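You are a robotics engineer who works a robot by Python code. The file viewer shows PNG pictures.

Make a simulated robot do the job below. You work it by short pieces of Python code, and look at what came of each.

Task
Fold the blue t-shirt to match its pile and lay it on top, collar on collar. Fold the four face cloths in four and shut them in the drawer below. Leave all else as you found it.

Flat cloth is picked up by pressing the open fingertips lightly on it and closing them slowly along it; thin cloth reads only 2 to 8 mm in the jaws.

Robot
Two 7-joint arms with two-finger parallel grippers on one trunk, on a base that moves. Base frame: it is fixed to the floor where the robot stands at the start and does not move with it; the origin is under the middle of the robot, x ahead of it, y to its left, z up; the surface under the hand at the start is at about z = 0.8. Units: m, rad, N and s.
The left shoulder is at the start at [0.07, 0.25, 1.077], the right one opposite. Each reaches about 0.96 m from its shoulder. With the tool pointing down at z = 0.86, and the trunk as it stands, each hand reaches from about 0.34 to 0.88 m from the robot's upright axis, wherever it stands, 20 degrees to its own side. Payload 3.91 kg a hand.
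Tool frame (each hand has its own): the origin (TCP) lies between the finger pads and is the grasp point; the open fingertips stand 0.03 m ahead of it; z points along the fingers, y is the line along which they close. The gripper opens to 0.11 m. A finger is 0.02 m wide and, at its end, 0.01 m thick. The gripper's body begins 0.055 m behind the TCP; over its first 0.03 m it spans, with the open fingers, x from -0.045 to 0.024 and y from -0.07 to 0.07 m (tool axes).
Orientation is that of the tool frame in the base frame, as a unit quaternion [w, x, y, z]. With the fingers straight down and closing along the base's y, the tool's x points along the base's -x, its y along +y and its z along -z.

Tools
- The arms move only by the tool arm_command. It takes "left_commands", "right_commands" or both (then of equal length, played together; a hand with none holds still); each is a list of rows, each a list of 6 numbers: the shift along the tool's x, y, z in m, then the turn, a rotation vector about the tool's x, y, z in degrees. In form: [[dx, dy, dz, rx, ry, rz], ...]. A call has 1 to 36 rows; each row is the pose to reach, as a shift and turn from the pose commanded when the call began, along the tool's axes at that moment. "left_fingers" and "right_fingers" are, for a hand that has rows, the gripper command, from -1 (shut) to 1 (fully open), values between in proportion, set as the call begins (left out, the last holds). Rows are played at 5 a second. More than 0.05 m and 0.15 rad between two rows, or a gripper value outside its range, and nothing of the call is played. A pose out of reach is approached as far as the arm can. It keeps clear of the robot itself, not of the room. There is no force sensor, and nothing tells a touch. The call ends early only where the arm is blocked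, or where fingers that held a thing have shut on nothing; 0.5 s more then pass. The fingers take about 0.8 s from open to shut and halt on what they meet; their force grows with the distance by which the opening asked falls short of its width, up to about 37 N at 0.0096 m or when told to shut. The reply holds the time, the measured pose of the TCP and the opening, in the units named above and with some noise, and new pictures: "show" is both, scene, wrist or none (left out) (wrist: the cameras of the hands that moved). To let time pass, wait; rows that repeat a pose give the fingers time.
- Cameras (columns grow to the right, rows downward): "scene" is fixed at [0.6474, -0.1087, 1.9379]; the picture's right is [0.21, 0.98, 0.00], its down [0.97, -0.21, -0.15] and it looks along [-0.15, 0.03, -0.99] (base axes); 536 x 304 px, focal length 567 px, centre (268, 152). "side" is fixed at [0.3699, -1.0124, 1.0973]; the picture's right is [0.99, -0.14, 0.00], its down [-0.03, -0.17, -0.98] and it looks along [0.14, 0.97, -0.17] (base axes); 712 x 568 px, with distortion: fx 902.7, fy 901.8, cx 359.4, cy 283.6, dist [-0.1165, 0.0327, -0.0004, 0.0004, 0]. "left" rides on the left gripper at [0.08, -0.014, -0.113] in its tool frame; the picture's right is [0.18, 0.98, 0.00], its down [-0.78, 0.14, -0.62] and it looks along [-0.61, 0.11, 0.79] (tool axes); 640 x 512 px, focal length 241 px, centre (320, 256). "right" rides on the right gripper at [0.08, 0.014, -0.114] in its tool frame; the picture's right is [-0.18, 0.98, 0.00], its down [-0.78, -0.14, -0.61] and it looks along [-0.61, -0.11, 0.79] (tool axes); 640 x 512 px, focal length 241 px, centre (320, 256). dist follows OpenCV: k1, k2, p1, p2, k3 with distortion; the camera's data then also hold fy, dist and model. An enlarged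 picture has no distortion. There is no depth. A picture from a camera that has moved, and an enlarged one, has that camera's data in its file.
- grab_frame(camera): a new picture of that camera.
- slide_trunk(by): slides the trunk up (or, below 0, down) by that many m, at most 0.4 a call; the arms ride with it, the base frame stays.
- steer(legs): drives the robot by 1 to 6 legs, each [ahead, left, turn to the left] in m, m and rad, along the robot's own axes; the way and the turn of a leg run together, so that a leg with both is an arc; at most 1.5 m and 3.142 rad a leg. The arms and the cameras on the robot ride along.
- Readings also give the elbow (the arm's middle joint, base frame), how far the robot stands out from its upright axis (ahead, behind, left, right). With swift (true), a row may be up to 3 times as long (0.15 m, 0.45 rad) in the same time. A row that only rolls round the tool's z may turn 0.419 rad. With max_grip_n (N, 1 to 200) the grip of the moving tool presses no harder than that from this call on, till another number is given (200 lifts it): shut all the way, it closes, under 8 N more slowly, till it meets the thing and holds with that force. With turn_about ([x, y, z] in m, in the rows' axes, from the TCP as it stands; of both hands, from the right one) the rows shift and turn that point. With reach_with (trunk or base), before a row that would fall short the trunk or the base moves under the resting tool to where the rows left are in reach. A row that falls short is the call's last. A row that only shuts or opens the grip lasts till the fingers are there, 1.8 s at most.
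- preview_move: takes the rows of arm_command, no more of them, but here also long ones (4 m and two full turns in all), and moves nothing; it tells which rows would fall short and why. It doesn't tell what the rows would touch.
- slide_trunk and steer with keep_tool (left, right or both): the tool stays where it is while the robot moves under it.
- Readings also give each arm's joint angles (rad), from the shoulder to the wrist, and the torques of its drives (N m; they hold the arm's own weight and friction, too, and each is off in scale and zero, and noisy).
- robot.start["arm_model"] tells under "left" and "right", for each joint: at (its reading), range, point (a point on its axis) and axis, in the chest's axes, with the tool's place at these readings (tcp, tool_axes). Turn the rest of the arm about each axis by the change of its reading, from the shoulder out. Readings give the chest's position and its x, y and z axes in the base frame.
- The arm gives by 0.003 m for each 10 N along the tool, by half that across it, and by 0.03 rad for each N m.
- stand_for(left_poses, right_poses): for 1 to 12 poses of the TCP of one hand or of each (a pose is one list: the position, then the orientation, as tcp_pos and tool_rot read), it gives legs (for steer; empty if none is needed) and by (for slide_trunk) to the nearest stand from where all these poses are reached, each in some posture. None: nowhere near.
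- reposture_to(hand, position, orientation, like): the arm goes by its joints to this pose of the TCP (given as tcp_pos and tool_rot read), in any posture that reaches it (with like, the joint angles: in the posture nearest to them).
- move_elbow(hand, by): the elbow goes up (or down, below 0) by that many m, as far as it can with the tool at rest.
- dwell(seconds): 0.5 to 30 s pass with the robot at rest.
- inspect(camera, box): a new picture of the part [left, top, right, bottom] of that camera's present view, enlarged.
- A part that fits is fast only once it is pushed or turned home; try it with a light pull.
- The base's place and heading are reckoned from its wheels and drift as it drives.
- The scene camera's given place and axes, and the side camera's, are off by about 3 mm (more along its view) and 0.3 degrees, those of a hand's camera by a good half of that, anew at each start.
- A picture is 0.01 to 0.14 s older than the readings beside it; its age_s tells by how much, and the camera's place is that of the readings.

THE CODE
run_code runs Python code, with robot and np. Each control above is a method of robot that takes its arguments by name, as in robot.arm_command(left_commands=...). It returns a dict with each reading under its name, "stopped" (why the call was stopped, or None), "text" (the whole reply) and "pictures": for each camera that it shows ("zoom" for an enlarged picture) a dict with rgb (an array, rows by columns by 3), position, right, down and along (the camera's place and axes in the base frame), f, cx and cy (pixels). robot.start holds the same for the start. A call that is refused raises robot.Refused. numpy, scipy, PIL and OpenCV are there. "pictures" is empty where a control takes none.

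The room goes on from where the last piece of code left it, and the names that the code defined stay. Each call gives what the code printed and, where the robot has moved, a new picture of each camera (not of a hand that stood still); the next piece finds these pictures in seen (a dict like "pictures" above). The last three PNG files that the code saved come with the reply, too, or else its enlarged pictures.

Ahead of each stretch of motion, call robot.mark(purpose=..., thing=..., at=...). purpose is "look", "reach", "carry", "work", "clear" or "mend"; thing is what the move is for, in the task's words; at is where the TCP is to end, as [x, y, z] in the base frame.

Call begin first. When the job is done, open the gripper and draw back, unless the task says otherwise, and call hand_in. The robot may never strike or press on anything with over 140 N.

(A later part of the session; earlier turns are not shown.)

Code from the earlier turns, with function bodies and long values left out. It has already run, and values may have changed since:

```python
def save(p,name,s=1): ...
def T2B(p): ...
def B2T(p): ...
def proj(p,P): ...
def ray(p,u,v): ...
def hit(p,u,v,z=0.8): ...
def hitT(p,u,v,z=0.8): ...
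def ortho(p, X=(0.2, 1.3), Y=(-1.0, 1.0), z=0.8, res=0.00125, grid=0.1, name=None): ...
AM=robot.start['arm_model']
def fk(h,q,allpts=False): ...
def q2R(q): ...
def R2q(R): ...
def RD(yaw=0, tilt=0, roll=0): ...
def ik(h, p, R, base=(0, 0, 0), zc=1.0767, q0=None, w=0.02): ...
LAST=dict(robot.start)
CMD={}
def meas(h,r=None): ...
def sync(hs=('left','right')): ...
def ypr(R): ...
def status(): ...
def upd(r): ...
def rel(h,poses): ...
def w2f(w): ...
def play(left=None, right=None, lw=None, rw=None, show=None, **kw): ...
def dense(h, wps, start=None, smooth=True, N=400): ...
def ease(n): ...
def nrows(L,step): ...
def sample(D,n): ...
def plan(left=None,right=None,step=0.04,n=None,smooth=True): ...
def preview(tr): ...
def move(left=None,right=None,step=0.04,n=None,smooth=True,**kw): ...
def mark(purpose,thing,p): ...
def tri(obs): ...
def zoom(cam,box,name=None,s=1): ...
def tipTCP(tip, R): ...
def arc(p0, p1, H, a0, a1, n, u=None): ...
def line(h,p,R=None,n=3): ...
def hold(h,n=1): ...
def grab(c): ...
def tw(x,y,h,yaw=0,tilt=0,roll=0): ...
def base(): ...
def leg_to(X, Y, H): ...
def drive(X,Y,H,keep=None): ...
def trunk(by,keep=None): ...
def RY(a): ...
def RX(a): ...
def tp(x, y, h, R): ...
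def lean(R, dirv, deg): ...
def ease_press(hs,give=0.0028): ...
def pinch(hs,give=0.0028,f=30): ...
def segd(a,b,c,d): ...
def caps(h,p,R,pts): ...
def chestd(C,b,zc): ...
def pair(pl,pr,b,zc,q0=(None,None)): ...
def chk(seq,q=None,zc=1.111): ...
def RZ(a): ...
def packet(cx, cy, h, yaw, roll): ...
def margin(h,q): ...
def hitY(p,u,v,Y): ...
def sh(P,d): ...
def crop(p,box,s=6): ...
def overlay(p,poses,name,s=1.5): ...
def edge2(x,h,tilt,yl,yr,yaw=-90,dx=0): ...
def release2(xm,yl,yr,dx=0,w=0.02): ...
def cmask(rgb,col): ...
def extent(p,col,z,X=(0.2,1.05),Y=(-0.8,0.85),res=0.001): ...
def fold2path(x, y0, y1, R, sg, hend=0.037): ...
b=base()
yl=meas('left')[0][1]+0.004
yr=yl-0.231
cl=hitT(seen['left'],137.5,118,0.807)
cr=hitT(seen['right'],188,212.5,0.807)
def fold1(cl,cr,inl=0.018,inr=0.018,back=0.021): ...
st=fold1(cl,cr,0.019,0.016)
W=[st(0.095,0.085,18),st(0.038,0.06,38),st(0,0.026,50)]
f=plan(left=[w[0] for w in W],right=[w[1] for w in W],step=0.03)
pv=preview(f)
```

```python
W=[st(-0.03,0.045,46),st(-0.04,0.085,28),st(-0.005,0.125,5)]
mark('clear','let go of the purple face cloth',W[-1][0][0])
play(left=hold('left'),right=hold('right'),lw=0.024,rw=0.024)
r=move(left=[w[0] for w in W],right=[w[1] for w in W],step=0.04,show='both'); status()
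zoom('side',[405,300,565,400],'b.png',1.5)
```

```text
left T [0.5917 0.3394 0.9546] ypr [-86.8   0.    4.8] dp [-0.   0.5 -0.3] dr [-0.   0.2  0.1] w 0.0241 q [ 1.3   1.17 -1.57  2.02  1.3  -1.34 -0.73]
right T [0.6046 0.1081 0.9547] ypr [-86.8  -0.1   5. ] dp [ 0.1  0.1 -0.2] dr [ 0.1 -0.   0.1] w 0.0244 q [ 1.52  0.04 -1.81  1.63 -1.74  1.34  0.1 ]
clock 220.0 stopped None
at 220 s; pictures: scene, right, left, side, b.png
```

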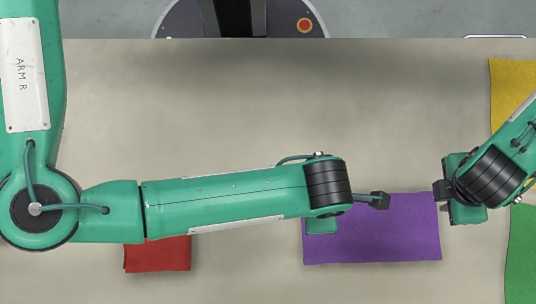

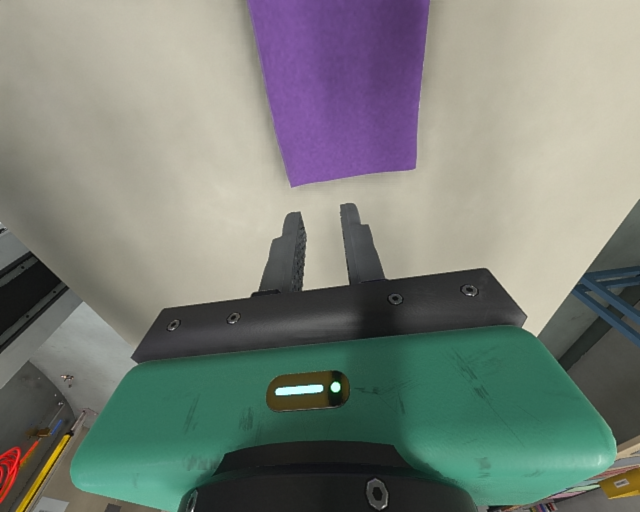

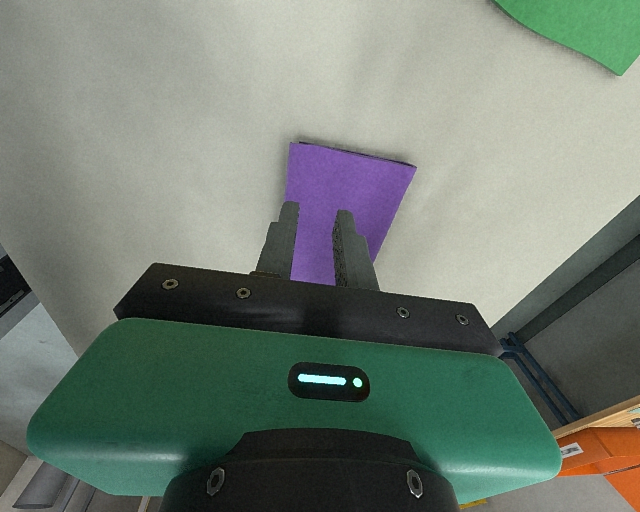

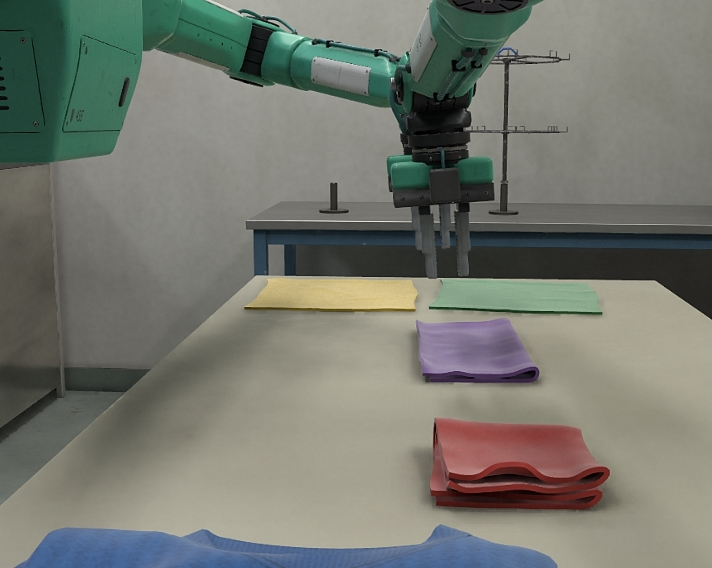

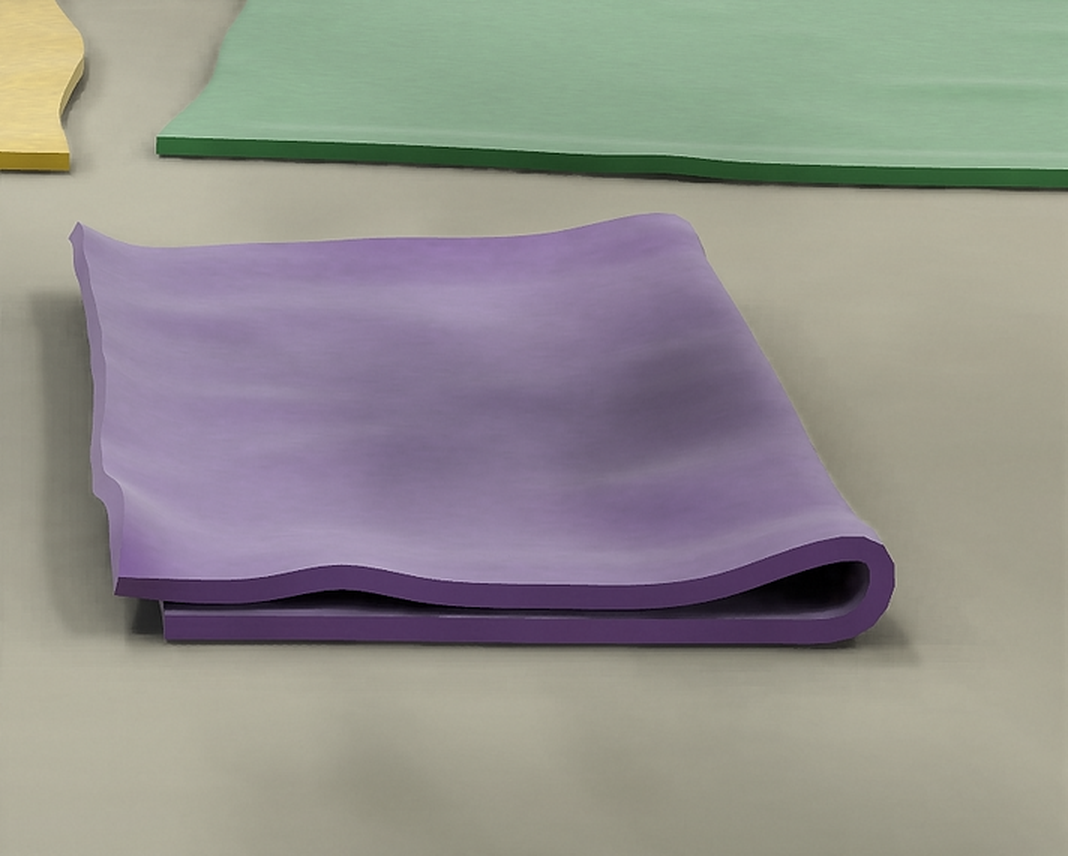

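```python
ps=grab('scene'); pl=grab('left'); pr=grab('right')
print(status())
```

```text
left T [0.5917 0.3394 0.9546] ypr [-86.8   0.    4.8] dp [-0.   0.5 -0.3] dr [-0.   0.2  0.1] w 0.0241 q [ 1.3   1.17 -1.57  2.02  1.3  -1.34 -0.73]
right T [0.6046 0.1081 0.9547] ypr [-86.8  -0.1   5. ] dp [ 0.1  0.1 -0.2] dr [ 0.1 -0.   0.1] w 0.0244 q [ 1.52  0.04 -1.81  1.63 -1.74  1.34  0.1 ]
clock 220.0 stopped None
None
at 220 s; pictures: none, as the robot has not moved
```

```python
a=ortho(ps,X=(0.25,0.9),Y=(-0.35,0.85),z=0.81,res=0.00125,grid=0.05,name='o.png')
b=ortho(pl,X=(0.5,0.8),Y=(0.2,0.5),z=0.809,res=0.0005,grid=0.05,name='ol.png')
c=ortho(pr,X=(0.5,0.8),Y=(0.0,0.3),z=0.809,res=0.0005,grid=0.05,name='or.png')
for u,v in ((290,142),(416,166)): print(hitT(pl,u,v,0.809).round(4))
for u,v in ((292,186),(416,168)): print(hitT(pr,u,v,0.809).round(4))
```

```text
[0.5689 0.3565 0.809 ]
[0.7067 0.3617 0.809 ]
[0.5831 0.0921 0.809 ]
[0.7212 0.0908 0.809 ]
at 220 s; pictures: o.png, ol.png, or.png
```

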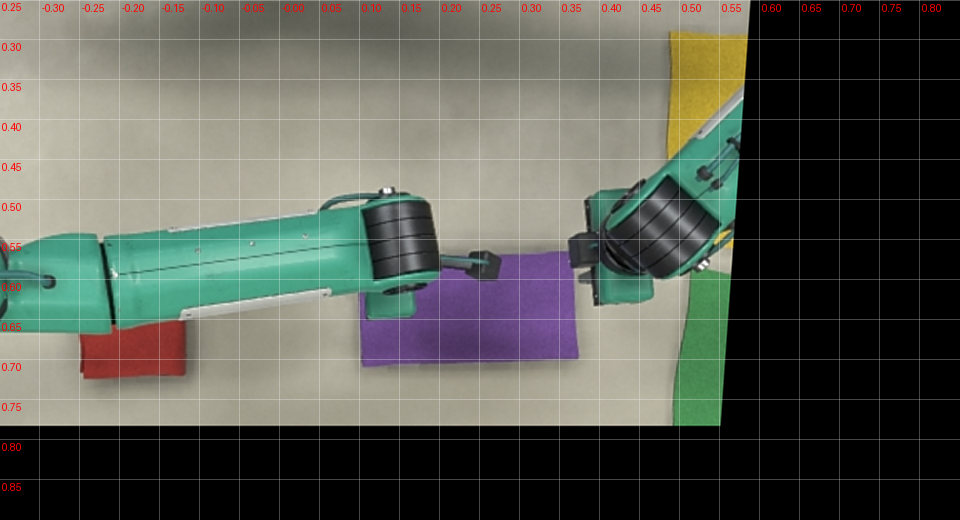

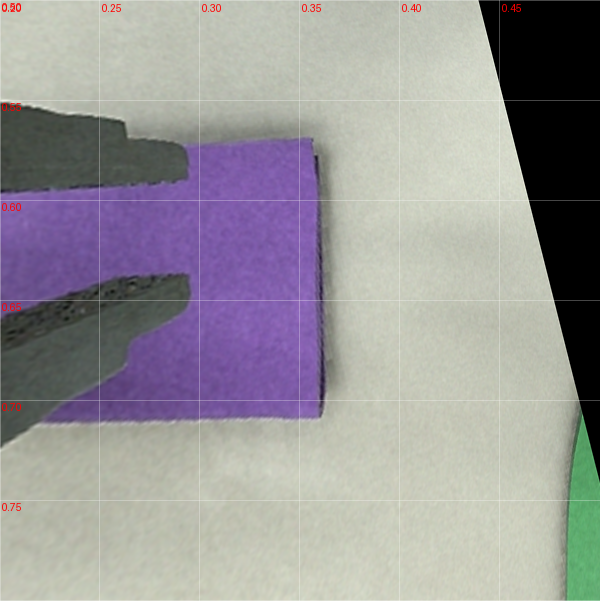

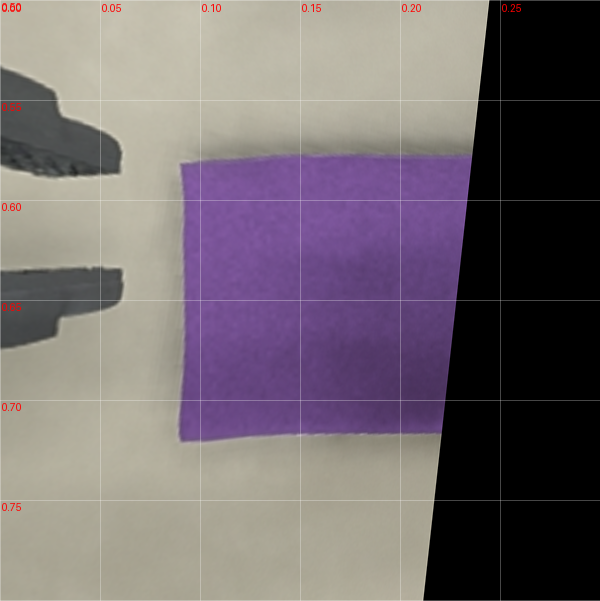

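```python
qL=np.array(LAST['left_joint angles']); qR=np.array(LAST['right_joint angles'])
print({k:v for k,v in LAST.items() if 'stand' in k or 'out' in k})
for b,zc in (((0.13,0.46,7),1.26),((0.13,0.46,7),1.2),((0.13,0.46,7),1.15)):
    print('---',b,zc)
    R2=RX(9)@RD(1)
    Lp=tp(0.72,0.8,0.13,RD(-90))
    seq=[(Lp,CMD['right'],b,zc),(Lp,tp(0.652,0.107,0.004,R2),b,zc)]+[(Lp,P,b,zc) for P in fold2path(0.645,0.107,0.33,R2,-1)]
    seq+=[(*edge2(0.853,0.004,-5,0.76,0.52),b,zc),(*edge2(0.7,0.085,18,0.76,0.52),b,zc),(*edge2(0.61,0.026,50,0.76,0.52),b,zc),(*edge2(0.58,0.045,46,0.76,0.52),b,zc)]
    chk(seq,(qL,qR))
print(AM['right']['range'],AM['left']['range'])
```

```text
{'stands out': [0.56, 0.29, 0.69, 0.31], "right joints allow a turn about the tool's z of": [2.967, -2.967], "left joints allow a turn about the tool's z of": [2.269, -3.665]}
--- (0.13, 0.46, 7) 1.26
(0.13, 0.46, 7) L [ 1.36  0.78 -1.55  1.57  1.42 -1.45 -0.89] 0.0 R [ 1.53  1.41 -1.89  2.17 -1.85  1.23 -0.7 ] 0.0 d0.380 c0.28
(0.13, 0.46, 7) L [ 1.36  0.78 -1.55  1.57  1.42 -1.45 -0.89] 0.0 R [ 1.34  1.23 -1.95  1.8  -1.66  0.91 -2.47] 0.0 d0.380 c0.33
(0.13, 0.46, 7) L [ 1.36  0.78 -1.55  1.57  1.42 -1.45 -0.89] 0.0 R [ 1.44  1.19 -1.95  1.94 -1.83  1.15 -2.21] 0.0 d0.380 c0.28
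(0.13, 0.46, 7) L [ 1.36  0.78 -1.55  1.57  1.42 -1.45 -0.89] 0.0 R [ 1.52  0.91 -1.97  1.99 -1.89  1.49 -1.88] 0.0 d0.380 c0.22
(0.13, 0.46, 7) L [ 1.36  0.78 -1.55  1.57  1.42 -1.45 -0.89] 0.0 R [ 1.48  0.55 -2.01  1.84 -1.84  1.74 -1.67] 0.0 d0.301 c0.21
(0.13, 0.46, 7) L [ 1.36  0.78 -1.55  1.57  1.42 -1.45 -0.89] 0.0 R [ 1.37  0.25 -2.07  1.56 -1.81  1.9  -1.62] 0.0 d0.210 c0.23
(0.13, 0.46, 7) L [ 1.24  0.23 -1.55  0.6   1.45 -1.36 -1.31] 0.0 R [ 1.26 -0.03 -1.69  0.56 -1.59  1.32 -0.85] 0.0 d0.086 c0.21
(0.13, 0.46, 7) L [ 1.13  0.84 -1.45  1.84  0.99 -1.26 -0.63] 0.0 R [ 1.3   0.33 -1.68  1.73 -2.17  1.42  0.03] 0.0 d0.086 c0.22
(0.13, 0.46, 7) L [ 0.67  1.03 -1.47  2.14 -0.12 -1.02 -0.08] 0.0 R [ 1.26  0.14 -2.15  1.93 -2.83  1.68  0.68] 0.0 d0.086 c0.10
(0.13, 0.46, 7) L [ 0.69  1.08 -1.47  2.25 -0.01 -1.08 -0.13] 0.0 R [ 1.27  0.14 -2.1   2.02 -2.75  1.72  0.68] 0.0 d0.086 c0.07
--- (0.13, 0.46, 7) 1.2
(0.13, 0.46, 7) L [ 1.44  0.79 -1.51  1.61  1.48 -1.54 -0.88] 0.0 R [ 1.6   1.45 -1.78  2.21 -1.74  1.37 -0.73] 0.0 d0.380 c0.28
(0.13, 0.46, 7) L [ 1.44  0.79 -1.51  1.61  1.48 -1.54 -0.88] 0.0 R [ 1.41  1.3  -1.87  1.89 -1.63  1.05 -2.47] 0.0 d0.380 c0.32
(0.13, 0.46, 7) L [ 1.44  0.79 -1.51  1.61  1.48 -1.54 -0.88] 0.0 R [ 1.5   1.24 -1.86  2.01 -1.76  1.28 -2.23] 0.0 d0.380 c0.27
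(0.13, 0.46, 7) L [ 1.44  0.79 -1.51  1.61  1.48 -1.54 -0.88] 0.0 R [ 1.59  0.95 -1.89  2.05 -1.8   1.6  -1.91] 0.0 d0.380 c0.21
(0.13, 0.46, 7) L [ 1.44  0.79 -1.51  1.61  1.48 -1.54 -0.88] 0.0 R [ 1.55  0.59 -1.94  1.91 -1.77  1.83 -1.68] 0.0 d0.301 c0.20
(0.13, 0.46, 7) L [ 1.44  0.79 -1.51  1.61  1.48 -1.54 -0.88] 0.0 R [ 1.45  0.29 -2.02  1.66 -1.75  1.98 -1.6 ] 0.0 d0.210 c0.22
(0.13, 0.46, 7) L [ 1.31  0.3  -1.55  0.76  1.47 -1.44 -1.23] 0.0 R [ 1.34  0.04 -1.66  0.73 -1.58  1.4  -0.76] 0.0 d0.086 c0.23
(0.13, 0.46, 7) L [ 1.25  0.87 -1.46  1.9   1.09 -1.33 -0.63] 0.0 R [ 1.4   0.34 -1.65  1.78 -2.07  1.48  0.04] 0.0 d0.086 c0.23
(0.13, 0.46, 7) L [ 0.82  1.08 -1.51  2.26  0.01 -1.09 -0.11] 0.0 R [ 1.24  0.21 -1.97  2.04 -2.83  1.78  0.53] 0.0 d0.086 c0.07
(0.13, 0.46, 7) L [ 0.85  1.13 -1.5   2.36  0.12 -1.15 -0.15] 0.0 R [ 1.24  0.2  -1.92  2.12 -2.74  1.84  0.53] 0.0 d0.086 c0.05
--- (0.13, 0.46, 7) 1.15
(0.13, 0.46, 7) L [ 1.5   0.79 -1.48  1.62  1.53 -1.62 -0.87] 0.0 R [ 1.67  1.46 -1.7   2.22 -1.64  1.48 -0.74] 0.0 d0.380 c0.28
(0.13, 0.46, 7) L [ 1.5   0.79 -1.48  1.62  1.53 -1.62 -0.87] 0.0 R [ 1.47  1.35 -1.81  1.94 -1.59  1.16 -2.46] 0.0 d0.380 c0.31
(0.13, 0.46, 7) L [ 1.5   0.79 -1.48  1.62  1.53 -1.62 -0.87] 0.0 R [ 1.56  1.27 -1.79  2.05 -1.69  1.39 -2.24] 0.0 d0.380 c0.27
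(0.13, 0.46, 7) L [ 1.5   0.79 -1.48  1.62  1.53 -1.62 -0.87] 0.0 R [ 1.65  0.97 -1.82  2.08 -1.72  1.69 -1.93] 0.0 d0.380 c0.21
(0.13, 0.46, 7) L [ 1.5   0.79 -1.48  1.62  1.53 -1.62 -0.87] 0.0 R [ 1.62  0.61 -1.89  1.95 -1.7   1.9  -1.69] 0.0 d0.301 c0.20
(0.13, 0.46, 7) L [ 1.5   0.79 -1.48  1.62  1.53 -1.62 -0.87] 0.0 R [ 1.58  0.3  -2.04  1.72 -1.64  1.98 -1.59] 0.0 d0.210 c0.21
(0.13, 0.46, 7) L [ 1.38  0.34 -1.54  0.84  1.49 -1.51 -1.2 ] 0.0 R [ 1.44  0.08 -1.73  0.81 -1.48  1.42 -0.72] 0.0 d0.086 c0.24
(0.13, 0.46, 7) L [ 1.35  0.88 -1.44  1.93  1.17 -1.39 -0.63] 0.0 R [ 1.56  0.34 -1.71  1.81 -1.93  1.45  0.06] 0.0 d0.086 c0.23
(0.13, 0.46, 7) L [ 0.94  1.12 -1.51  2.35  0.14 -1.14 -0.15] 0.0 R [ 1.41  0.18 -2.    2.12 -2.66  1.79  0.61] 0.0 d0.086 c0.06
(0.13, 0.46, 7) L [ 0.98  1.17 -1.5   2.44  0.26 -1.2  -0.19] 0.0 R [ 1.42  0.17 -1.93  2.19 -2.56  1.84  0.62] 0.0 d0.086 c0.04
[[-1.15192, 2.96706], [-0.40143, 2.56563], [-2.56563, 2.56563], [0.03491, 2.51327], [-2.86234, 2.86234], [-2.00713, 2.00713], [-3.00197, 3.00197]] [[-1.15192, 2.96706], [-0.40143, 2.56563], [-2.56563, 2.56563], [0.03491, 2.51327], [-2.86234, 2.86234], [-2.00713, 2.00713], [-3.00197, 3.00197]]
at 220 s; pictures: none, as the robot has not moved
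```

```python
sd=grab('side'); save(sd,'side.png',1.5)
print(B2T(LAST['left_elbow']) if 'left_elbow' in LAST else [k for k in LAST])
```

```text
[0.2983 0.5765 1.2159]
at 220 s; pictures: side.png
```

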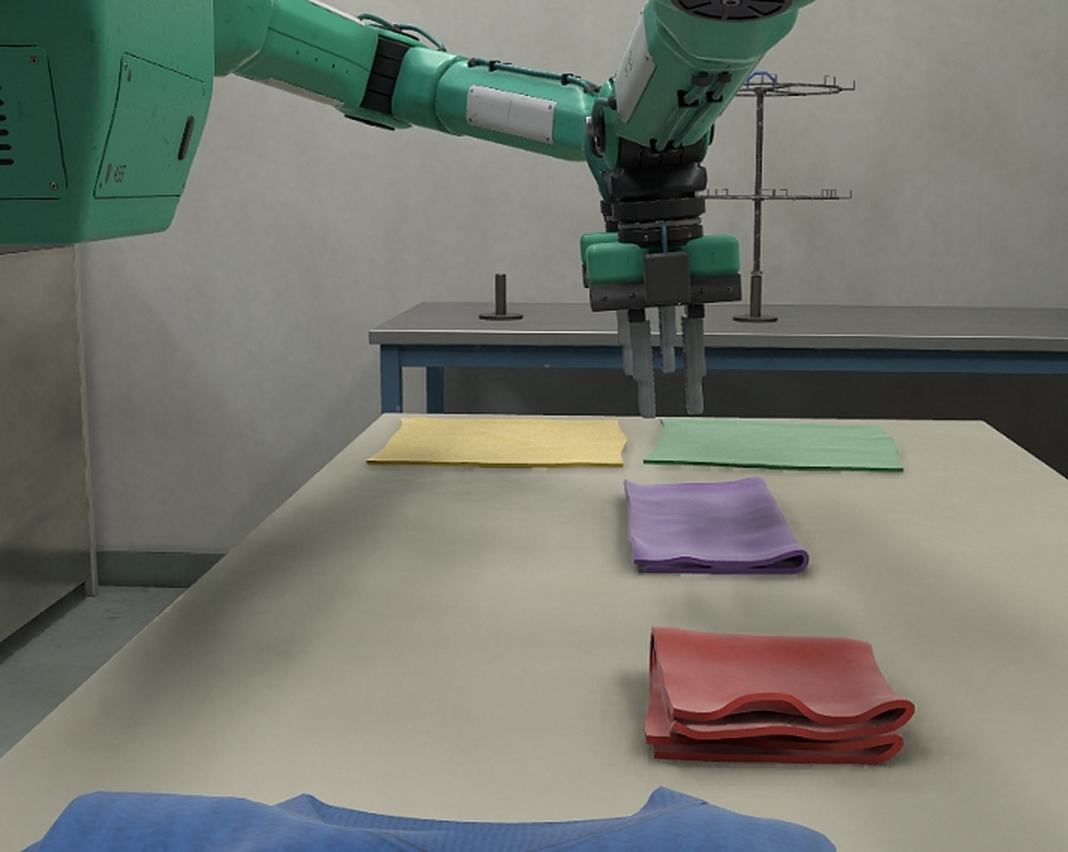

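```python
for u,v in ((92,596),(0,660),(200,588)): print(hitT(sd,u/1.5,v/1.5,0.0).round(3))
print(hitT(sd,385/1.5,413/1.5,0.8).round(3),hitT(sd,984/1.5,421/1.5,0.8).round(3))
for z in (0.75,0.8,0.9): print(z,hitT(sd,370/1.5,333/1.5,z).round(2),hitT(sd,422/1.5,303/1.5,z).round(2))
# green / yellow corners from the side view
for n,(u,v) in dict(y_nr=(367,461),y_fr=(624,463),y_nl=(401,419),y_fl=(618,421),g_nr=(644,461),g_fr=(903,467),g_nl=(662,420),g_fl=(882,425)).items(): print(n,hitT(sd,u/1.5,v/1.5,0.8045).round(3))
```

```text
[-0.894  2.505  0.   ]
[-0.913  1.987  0.   ]
[-0.62   2.608  0.   ]
[0.247 0.842 0.8  ] [1.031 0.836 0.8  ]
0.75 [-0.06  2.28  0.75] [-0.07  3.13  0.75]
0.8 [0.03 1.82 0.8 ] [0.03 2.54 0.8 ]
0.9 [0.22 0.9  0.9 ] [0.21 1.38 0.9 ]
y_nr [0.29  0.504 0.804]
y_fr [0.567 0.514 0.804]
y_nl [0.281 0.771 0.804]
y_fl [0.557 0.776 0.804]
g_nr [0.589 0.526 0.804]
g_fr [0.864 0.512 0.804]
g_nl [0.613 0.788 0.804]
g_fl [0.887 0.771 0.804]
at 220 s; pictures: none, as the robot has not moved
```

```python
b=(0.135,0.46,4.5); zc=1.26
Rg=lean(RD(-85),(1,0),5)
chk([(tp(0.875,0.755,0.004,Rg),tp(0.852,0.53,0.004,Rg),b,z) for z in (1.26,1.21)],(qL,qR))
mark('reach','purple face cloth',[0.652,0.107,0.834])
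r=drive(*b,keep='right'); status(); print(r['text'][:600])
```

```text
(0.135, 0.46, 4.5) L [ 1.23  0.24 -1.51  0.54  1.43 -1.37 -1.25] 0.0 R [ 1.26 -0.14 -1.7   0.44 -1.58  1.33 -0.98] 0.0 d0.070 c0.19
(0.135, 0.46, 4.5) L [ 1.29  0.31 -1.5   0.69  1.44 -1.44 -1.18] 0.0 R [ 1.33 -0.07 -1.69  0.61 -1.57  1.38 -0.89] 0.0 d0.070 c0.21
base [0.1441 0.4659 3.9123] None
left T [0.6238 0.8457 0.9551] ypr [-88.5  -0.1   4.8] dp [0. 0. 0.] dr [0. 0. 0.] w 0.0241 q [ 1.32  1.17 -1.59  2.02  1.3  -1.33 -0.73]
right T [0.6039 0.1103 0.955 ] ypr [-87.5  -0.    5. ] dp [0. 0. 0.] dr [0. 0. 0.] w 0.0244 q [ 1.67  1.36 -2.03  2.18 -1.84  1.2  -0.67]
clock 231.0 stopped None
clock: 231.0
left_tcp_pos: [0.7907, 0.6921, 0.9551]
left_tool_rot: [0.032, 0.77, 0.636, 0.027]
left_grip_width: 0.0241
left_joint angles: [1.318, 1.171, -1.59, 2.019, 1.304, -1.332, -0.73]
left_joint torques: [21.95, 4.54, 9.68, 2.09, 0.07, -0.06, 0.17]
left_elbow: [0.5641, 0.994, 1.217]
right_tcp_pos: [0.6135, -0.0219, 0.955]
right_tool_rot: [0.033, 0.765, 0.643, 0.028]
right_grip_width: 0.0244
right_joint angles: [1.667, 1.36, -2.03, 2.185, -1.845, 1.204, -0.672]
right_joint torques: [10.62, -1.83, 9.66, 1.19, 0.09, -0.06, 0.21]
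right_elbow: [0.3128, -0.2299, 1.262]
trunk travel left (down,
at 231 s; pictures: scene, left, side
```

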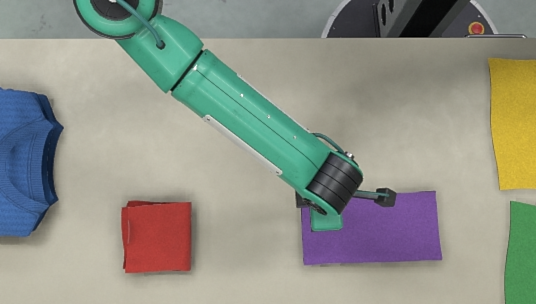

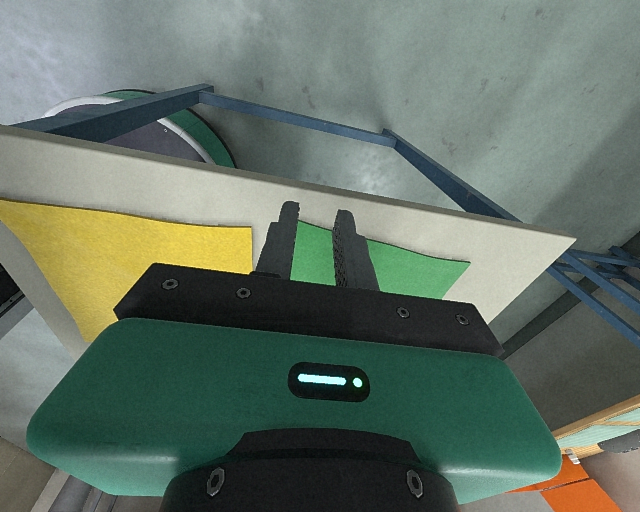

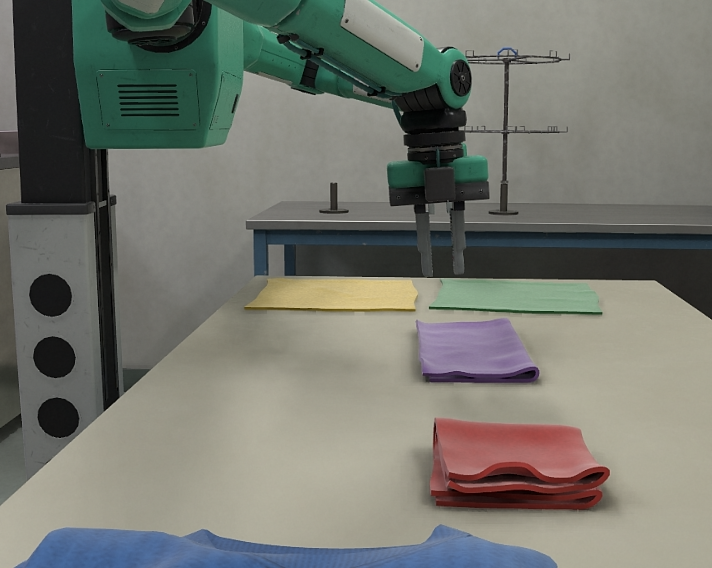

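```python
pr=grab('right'); pl=grab('left'); ps=grab('scene')
ortho(pr,X=(0.5,0.8),Y=(0.0,0.3),z=0.812,res=0.0005,grid=0.05,name='or.png')
ortho(pl,X=(0.22,0.95),Y=(0.6,0.88),z=0.8045,res=0.0008,grid=0.05,name='ol.png')
ortho(ps,X=(0.5,0.8),Y=(0.0,0.6),z=0.812,res=0.0006,grid=0.05,name='o.png')
PL0=pl
```

```text
at 231 s; pictures: or.png, ol.png, o.png
```

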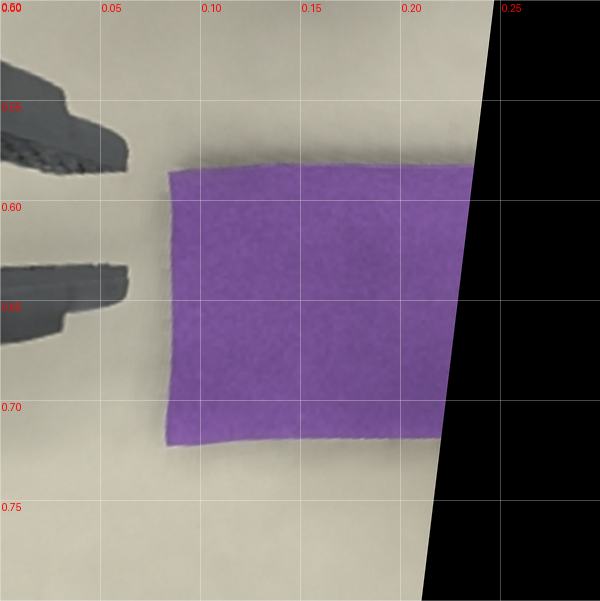

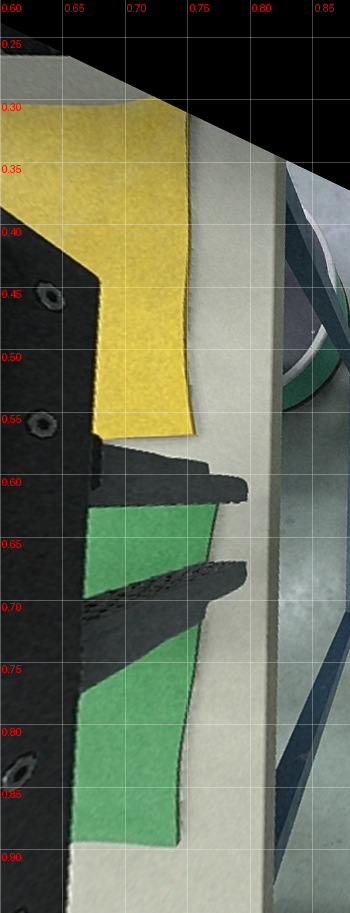

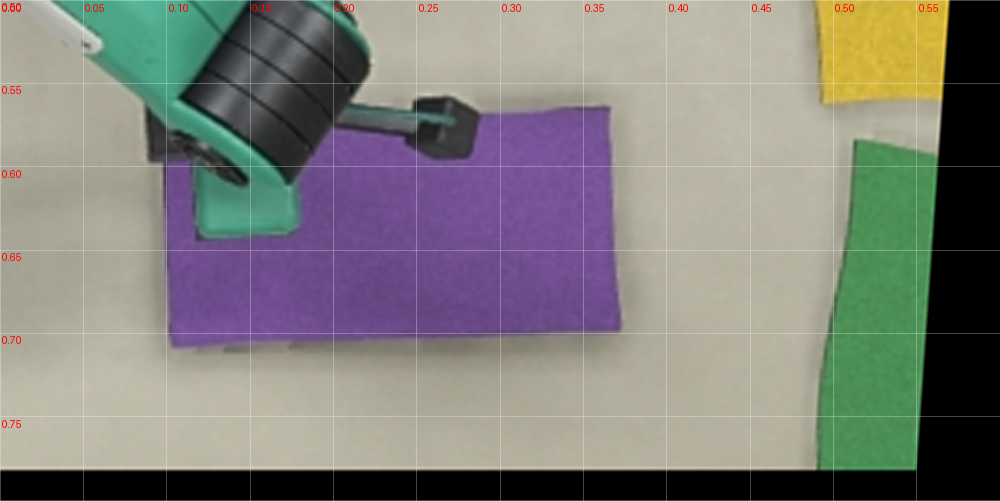

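```python
R2=RX(9)@RD(1)
mark('reach','purple face cloth',tp(0.654,0.101,0.004,R2)[0])
tr=plan(right=[tp(0.64,0.1,0.085,RX(5)@RD(-35)),tp(0.654,0.1,0.04,R2)],n=13)
pv=preview(tr)
if 'every row' in pv['text']:
    r=play(**tr,rw=0.04,show='both'); status()
    pr=r['pictures']['right']
    ortho(pr,X=(0.52,0.8),Y=(0.0,0.42),z=0.81,res=0.0005,grid=0.05,name='or.png')
    overlay(pr,[(tp(0.654,0.101,0.004,R2),0.04)],'ov.png')
```

```text
preview 13 rows: every row is in reach
left T [0.6237 0.8458 0.955 ] ypr [-88.4  -0.    4.8] dp [-0.   0.1 -0.1] dr [-0.   0.   0.1] w 0.0241 q [ 1.32  1.17 -1.59  2.02  1.3  -1.33 -0.73]
right T [0.6542 0.0971 0.8695] ypr [1.1 0.3 9. ] dp [ 0.2  1.7 -0.1] dr [ 0.  -0.1  0.1] w 0.0403 q [ 1.51  1.23 -2.05  1.86 -1.62  0.96 -2.48]
clock 234.7 stopped None
at 235 s; pictures: scene, right, side, or.png, ov.png
```

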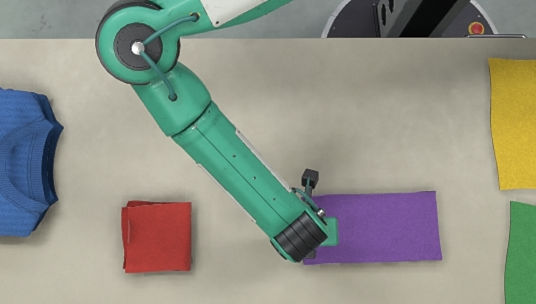

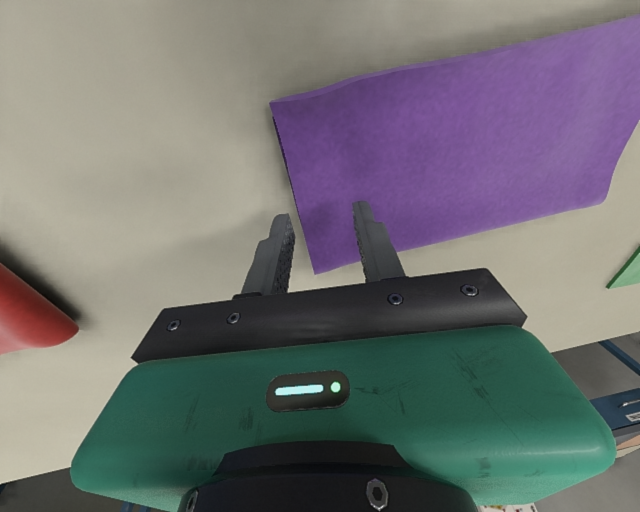

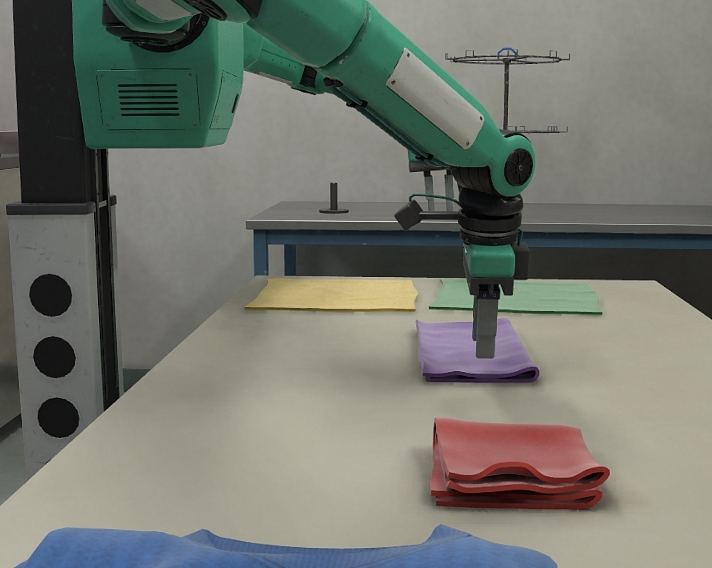

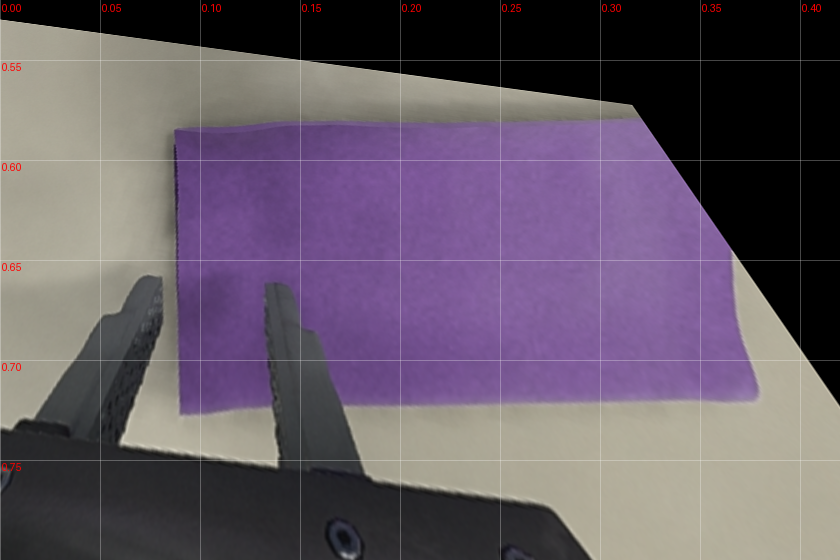

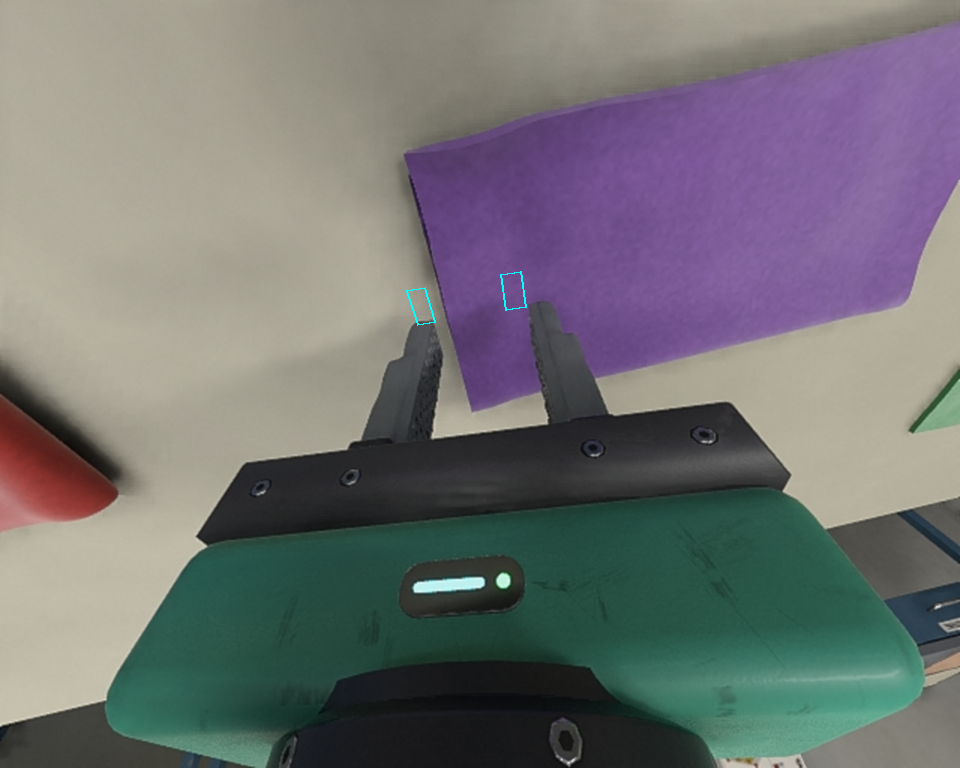

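```python
r=play(right=line('right',*tp(0.653,0.1025,0.002,R2),n=4)); status()
dz=meas('right')[0][2]-CMD['right'][0][2]; print('give',dz)
```

```text
left T [0.6232 0.8475 0.9543] ypr [-88.4  -0.1   4.9] dp [-0.5  1.8 -0.8] dr [ 0.1 -0.1  0.1] w 0.0241 q [ 1.32  1.17 -1.59  2.02  1.31 -1.33 -0.73]
right T [0.6542 0.1014 0.8364] ypr [1.1 0.6 8.8] dp [1.2 3.6 4.8] dr [-0.2 -0.5  0.1] w 0.0391 q [ 1.48  1.18 -2.11  1.81 -1.64  0.87 -2.47]
clock 236.5 stopped None
give 0.004769349782145826
at 236 s; pictures: scene, right, side
```

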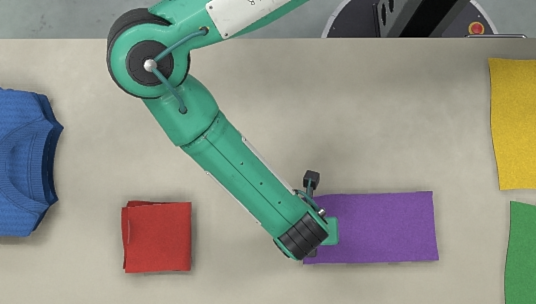

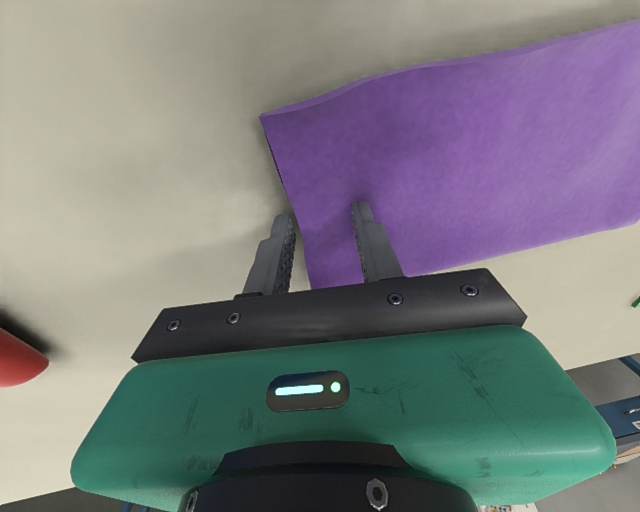

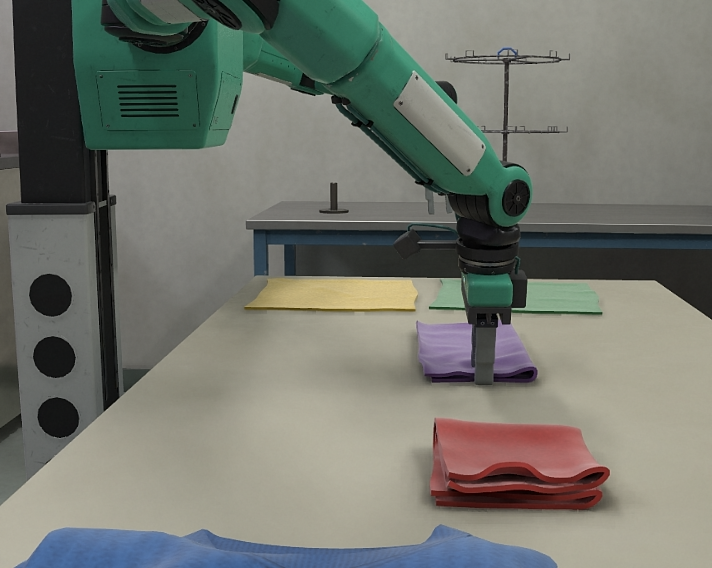

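```python
r=pinch(['right'],give=0.003,f=25); status()
ps=grab('scene'); pr=grab('right')
ortho(ps,X=(0.5,0.8),Y=(0.0,0.6),z=0.812,res=0.0006,grid=0.05,name='o.png')
z=zoom('side',(390,290,570,420),'z.png')
```

```text
left T [0.6235 0.8466 0.9549] ypr [-88.4  -0.1   4.9] dp [-0.2  1.  -0.2] dr [ 0.1 -0.1  0.1] w 0.0241 q [ 1.32  1.17 -1.59  2.02  1.31 -1.33 -0.73]
right T [0.654  0.1006 0.8365] ypr [1.1 0.5 9.3] dp [1.  2.8 3.1] dr [ 0.3 -0.3  0.1] w 0.0116 q [ 1.48  1.18 -2.1   1.81 -1.63  0.87 -2.48]
clock 238.5 stopped None
at 238 s; pictures: scene, right, side, o.png, z.png
```

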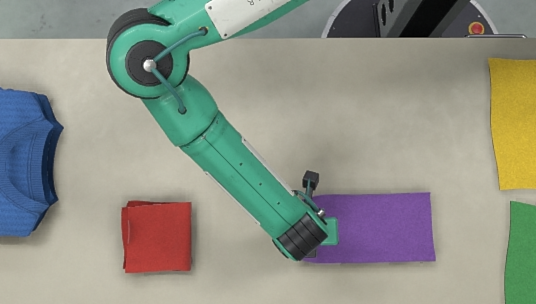

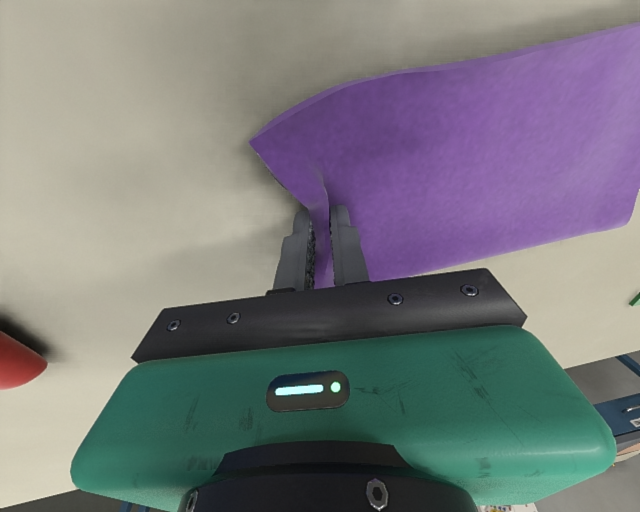

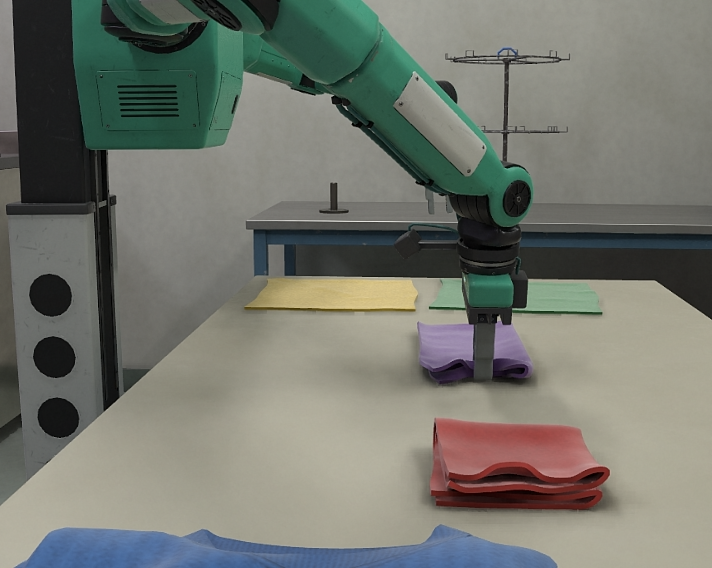

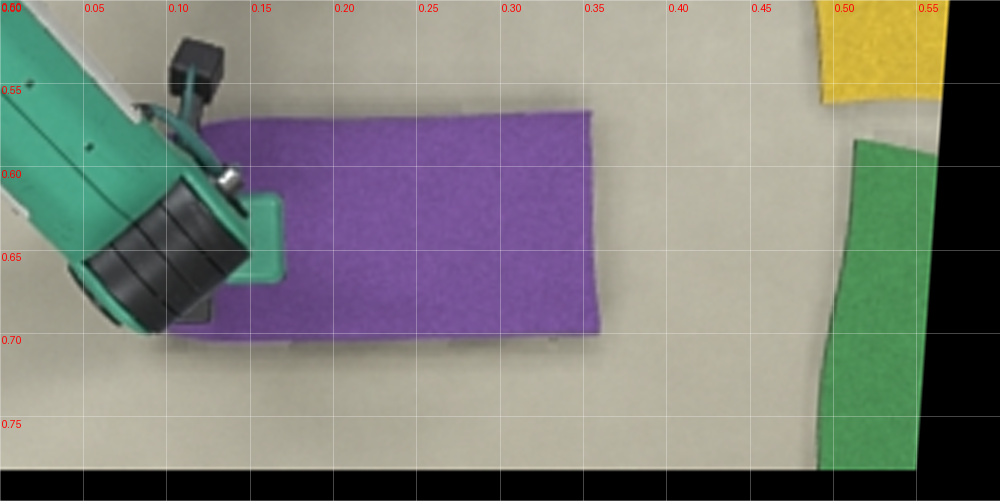

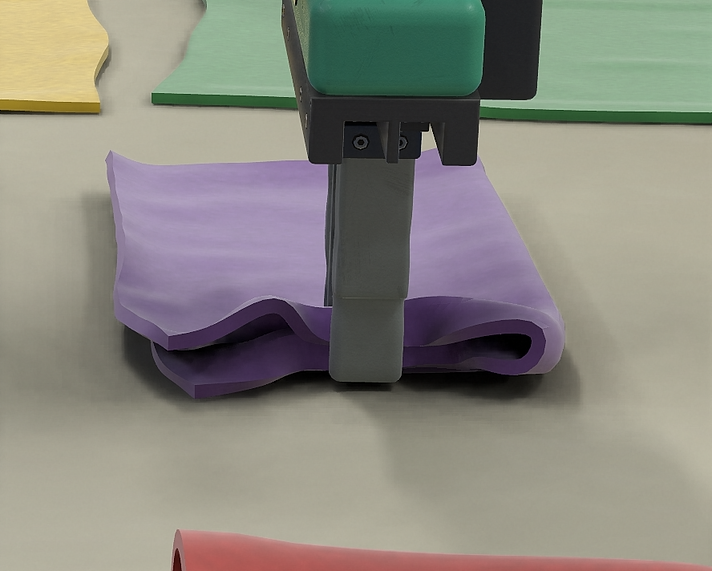

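```python
y1=0.314
path=fold2path(0.651,0.103,y1,R2,-1)
mark('work','purple face cloth',path[-1][0])
tr=plan(right=path,step=0.025); pv=preview(tr)
if 'every row' in pv['text']:
    r=play(**tr,show='both'); status()
    z=zoom('side',(390,250,570,400),'z.png')
    ortho(r['pictures']['right'],X=(0.52,0.8),Y=(0.15,0.45),z=0.815,res=0.0005,grid=0.05,name='or.png')
```

```text
preview 15 rows: every row is in reach
left T [0.6238 0.847  0.9547] ypr [-88.5  -0.1   4.8] dp [ 0.   1.3 -0.4] dr [0. 0. 0.] w 0.0241 q [ 1.32  1.17 -1.59  2.02  1.3  -1.33 -0.73]
right T [0.651  0.3389 0.8564] ypr [  1.1  -0.7 -49.9] dp [0.  1.9 0.1] dr [ 0.1 -0.1  0.4] w 0.0081 q [ 1.46  0.19 -2.19  1.59 -1.75  1.8  -1.6 ]
clock 242.4 stopped None
at 242 s; pictures: scene, right, side, z.png, or.png
```

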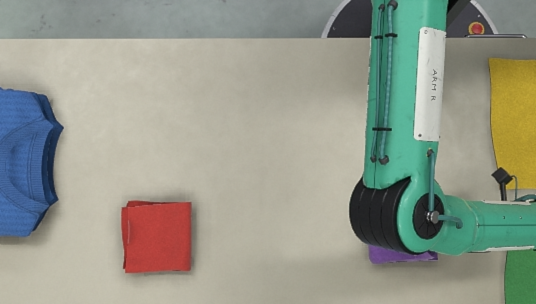

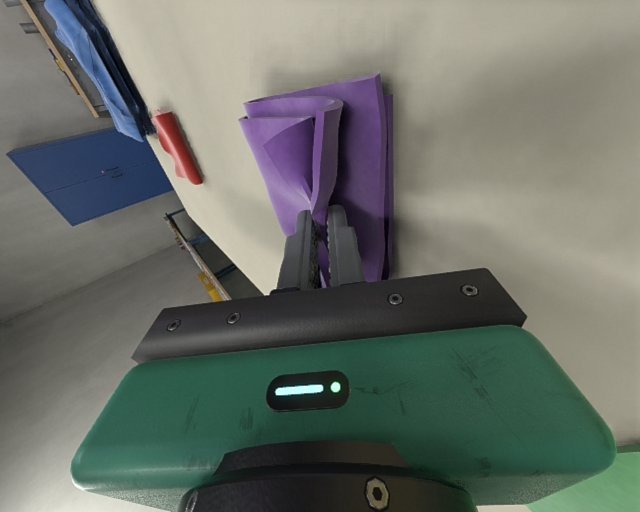

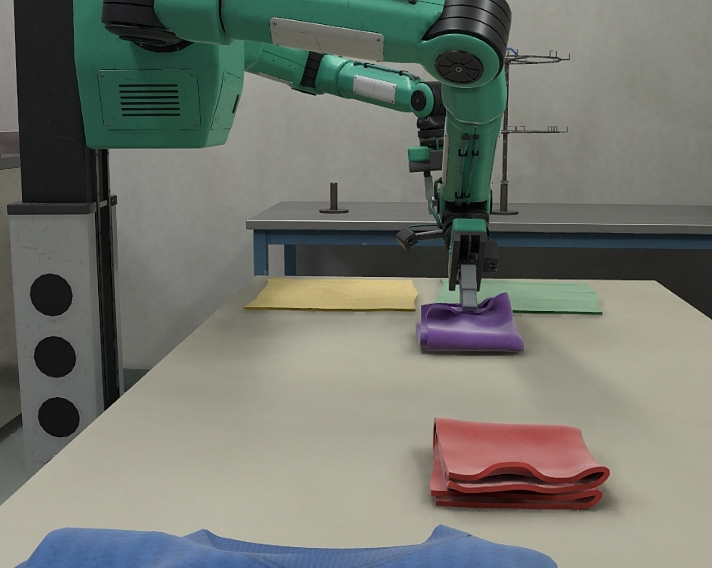

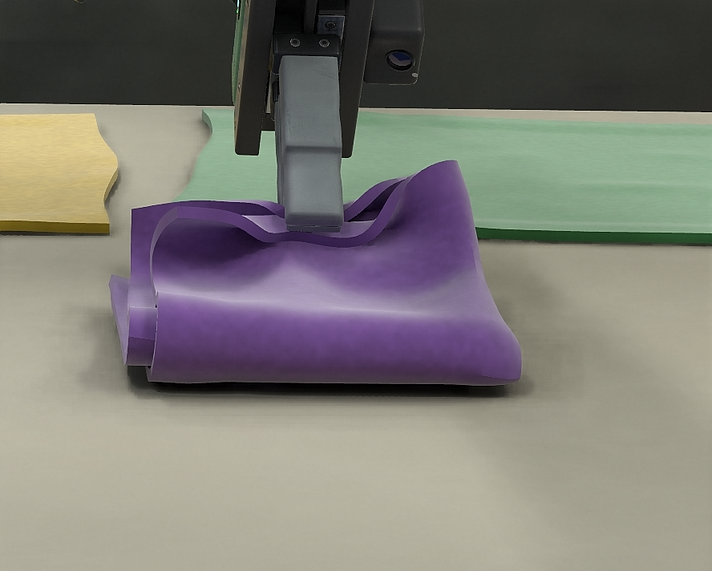

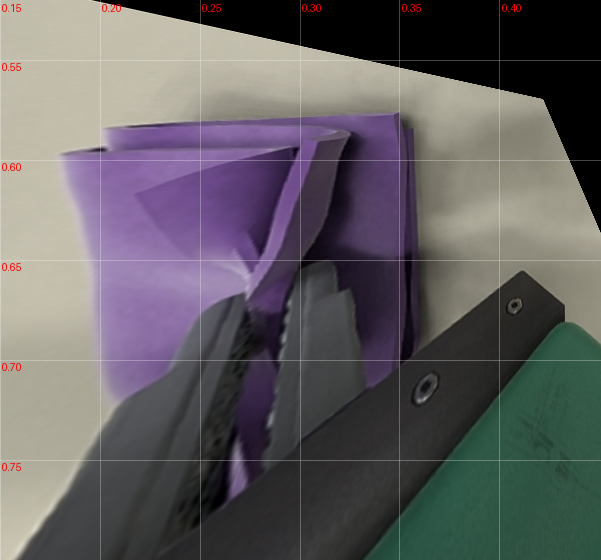

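```python
y1=0.317
mark('clear','purple face cloth',tp(0.651,y1+0.04,0.115,RD(0))[0])
play(right=[tp(0.651,y1,0.036,RX(-59)@R2)]*3,rw=0.03)
Rg=lean(RD(-94),(1,0),4)
pathR=[tp(0.651,y1+0.035,0.05,RX(-55)@R2),tp(0.655,y1+0.06,0.085,RX(-35)@R2),tp(0.69,y1+0.09,0.115,RX(-5)@RD(-25))]
tr=plan(right=pathR,left=[tp(0.8,0.79,0.11,RD(-92))],step=0.03); pv=preview(tr)
if 'every row' in pv['text']:
    r=play(**tr,lw=0.03,show='both'); status()
    z=zoom('side',(390,250,570,400),'z.png')
```

```text
preview 13 rows: every row is in reach
left T [0.7999 0.7906 0.9399] ypr [-91.8   0.1   0.3] dp [-0.1  0.6 -0.1] dr [-0.1 -0.3  0.2] w 0.0299 q [ 1.35  0.71 -1.55  1.39  1.42 -1.41 -0.98]
right T [0.6897 0.4111 0.9447] ypr [-24.8   2.2  -4.6] dp [-0.3  1.5 -0.2] dr [-0.1 -0.   0.2] w 0.0302 q [ 1.51  0.48 -1.82  1.78 -1.7   1.4  -1.31]
clock 246.2 stopped None
at 246 s; pictures: scene, right, left, side, z.png
```

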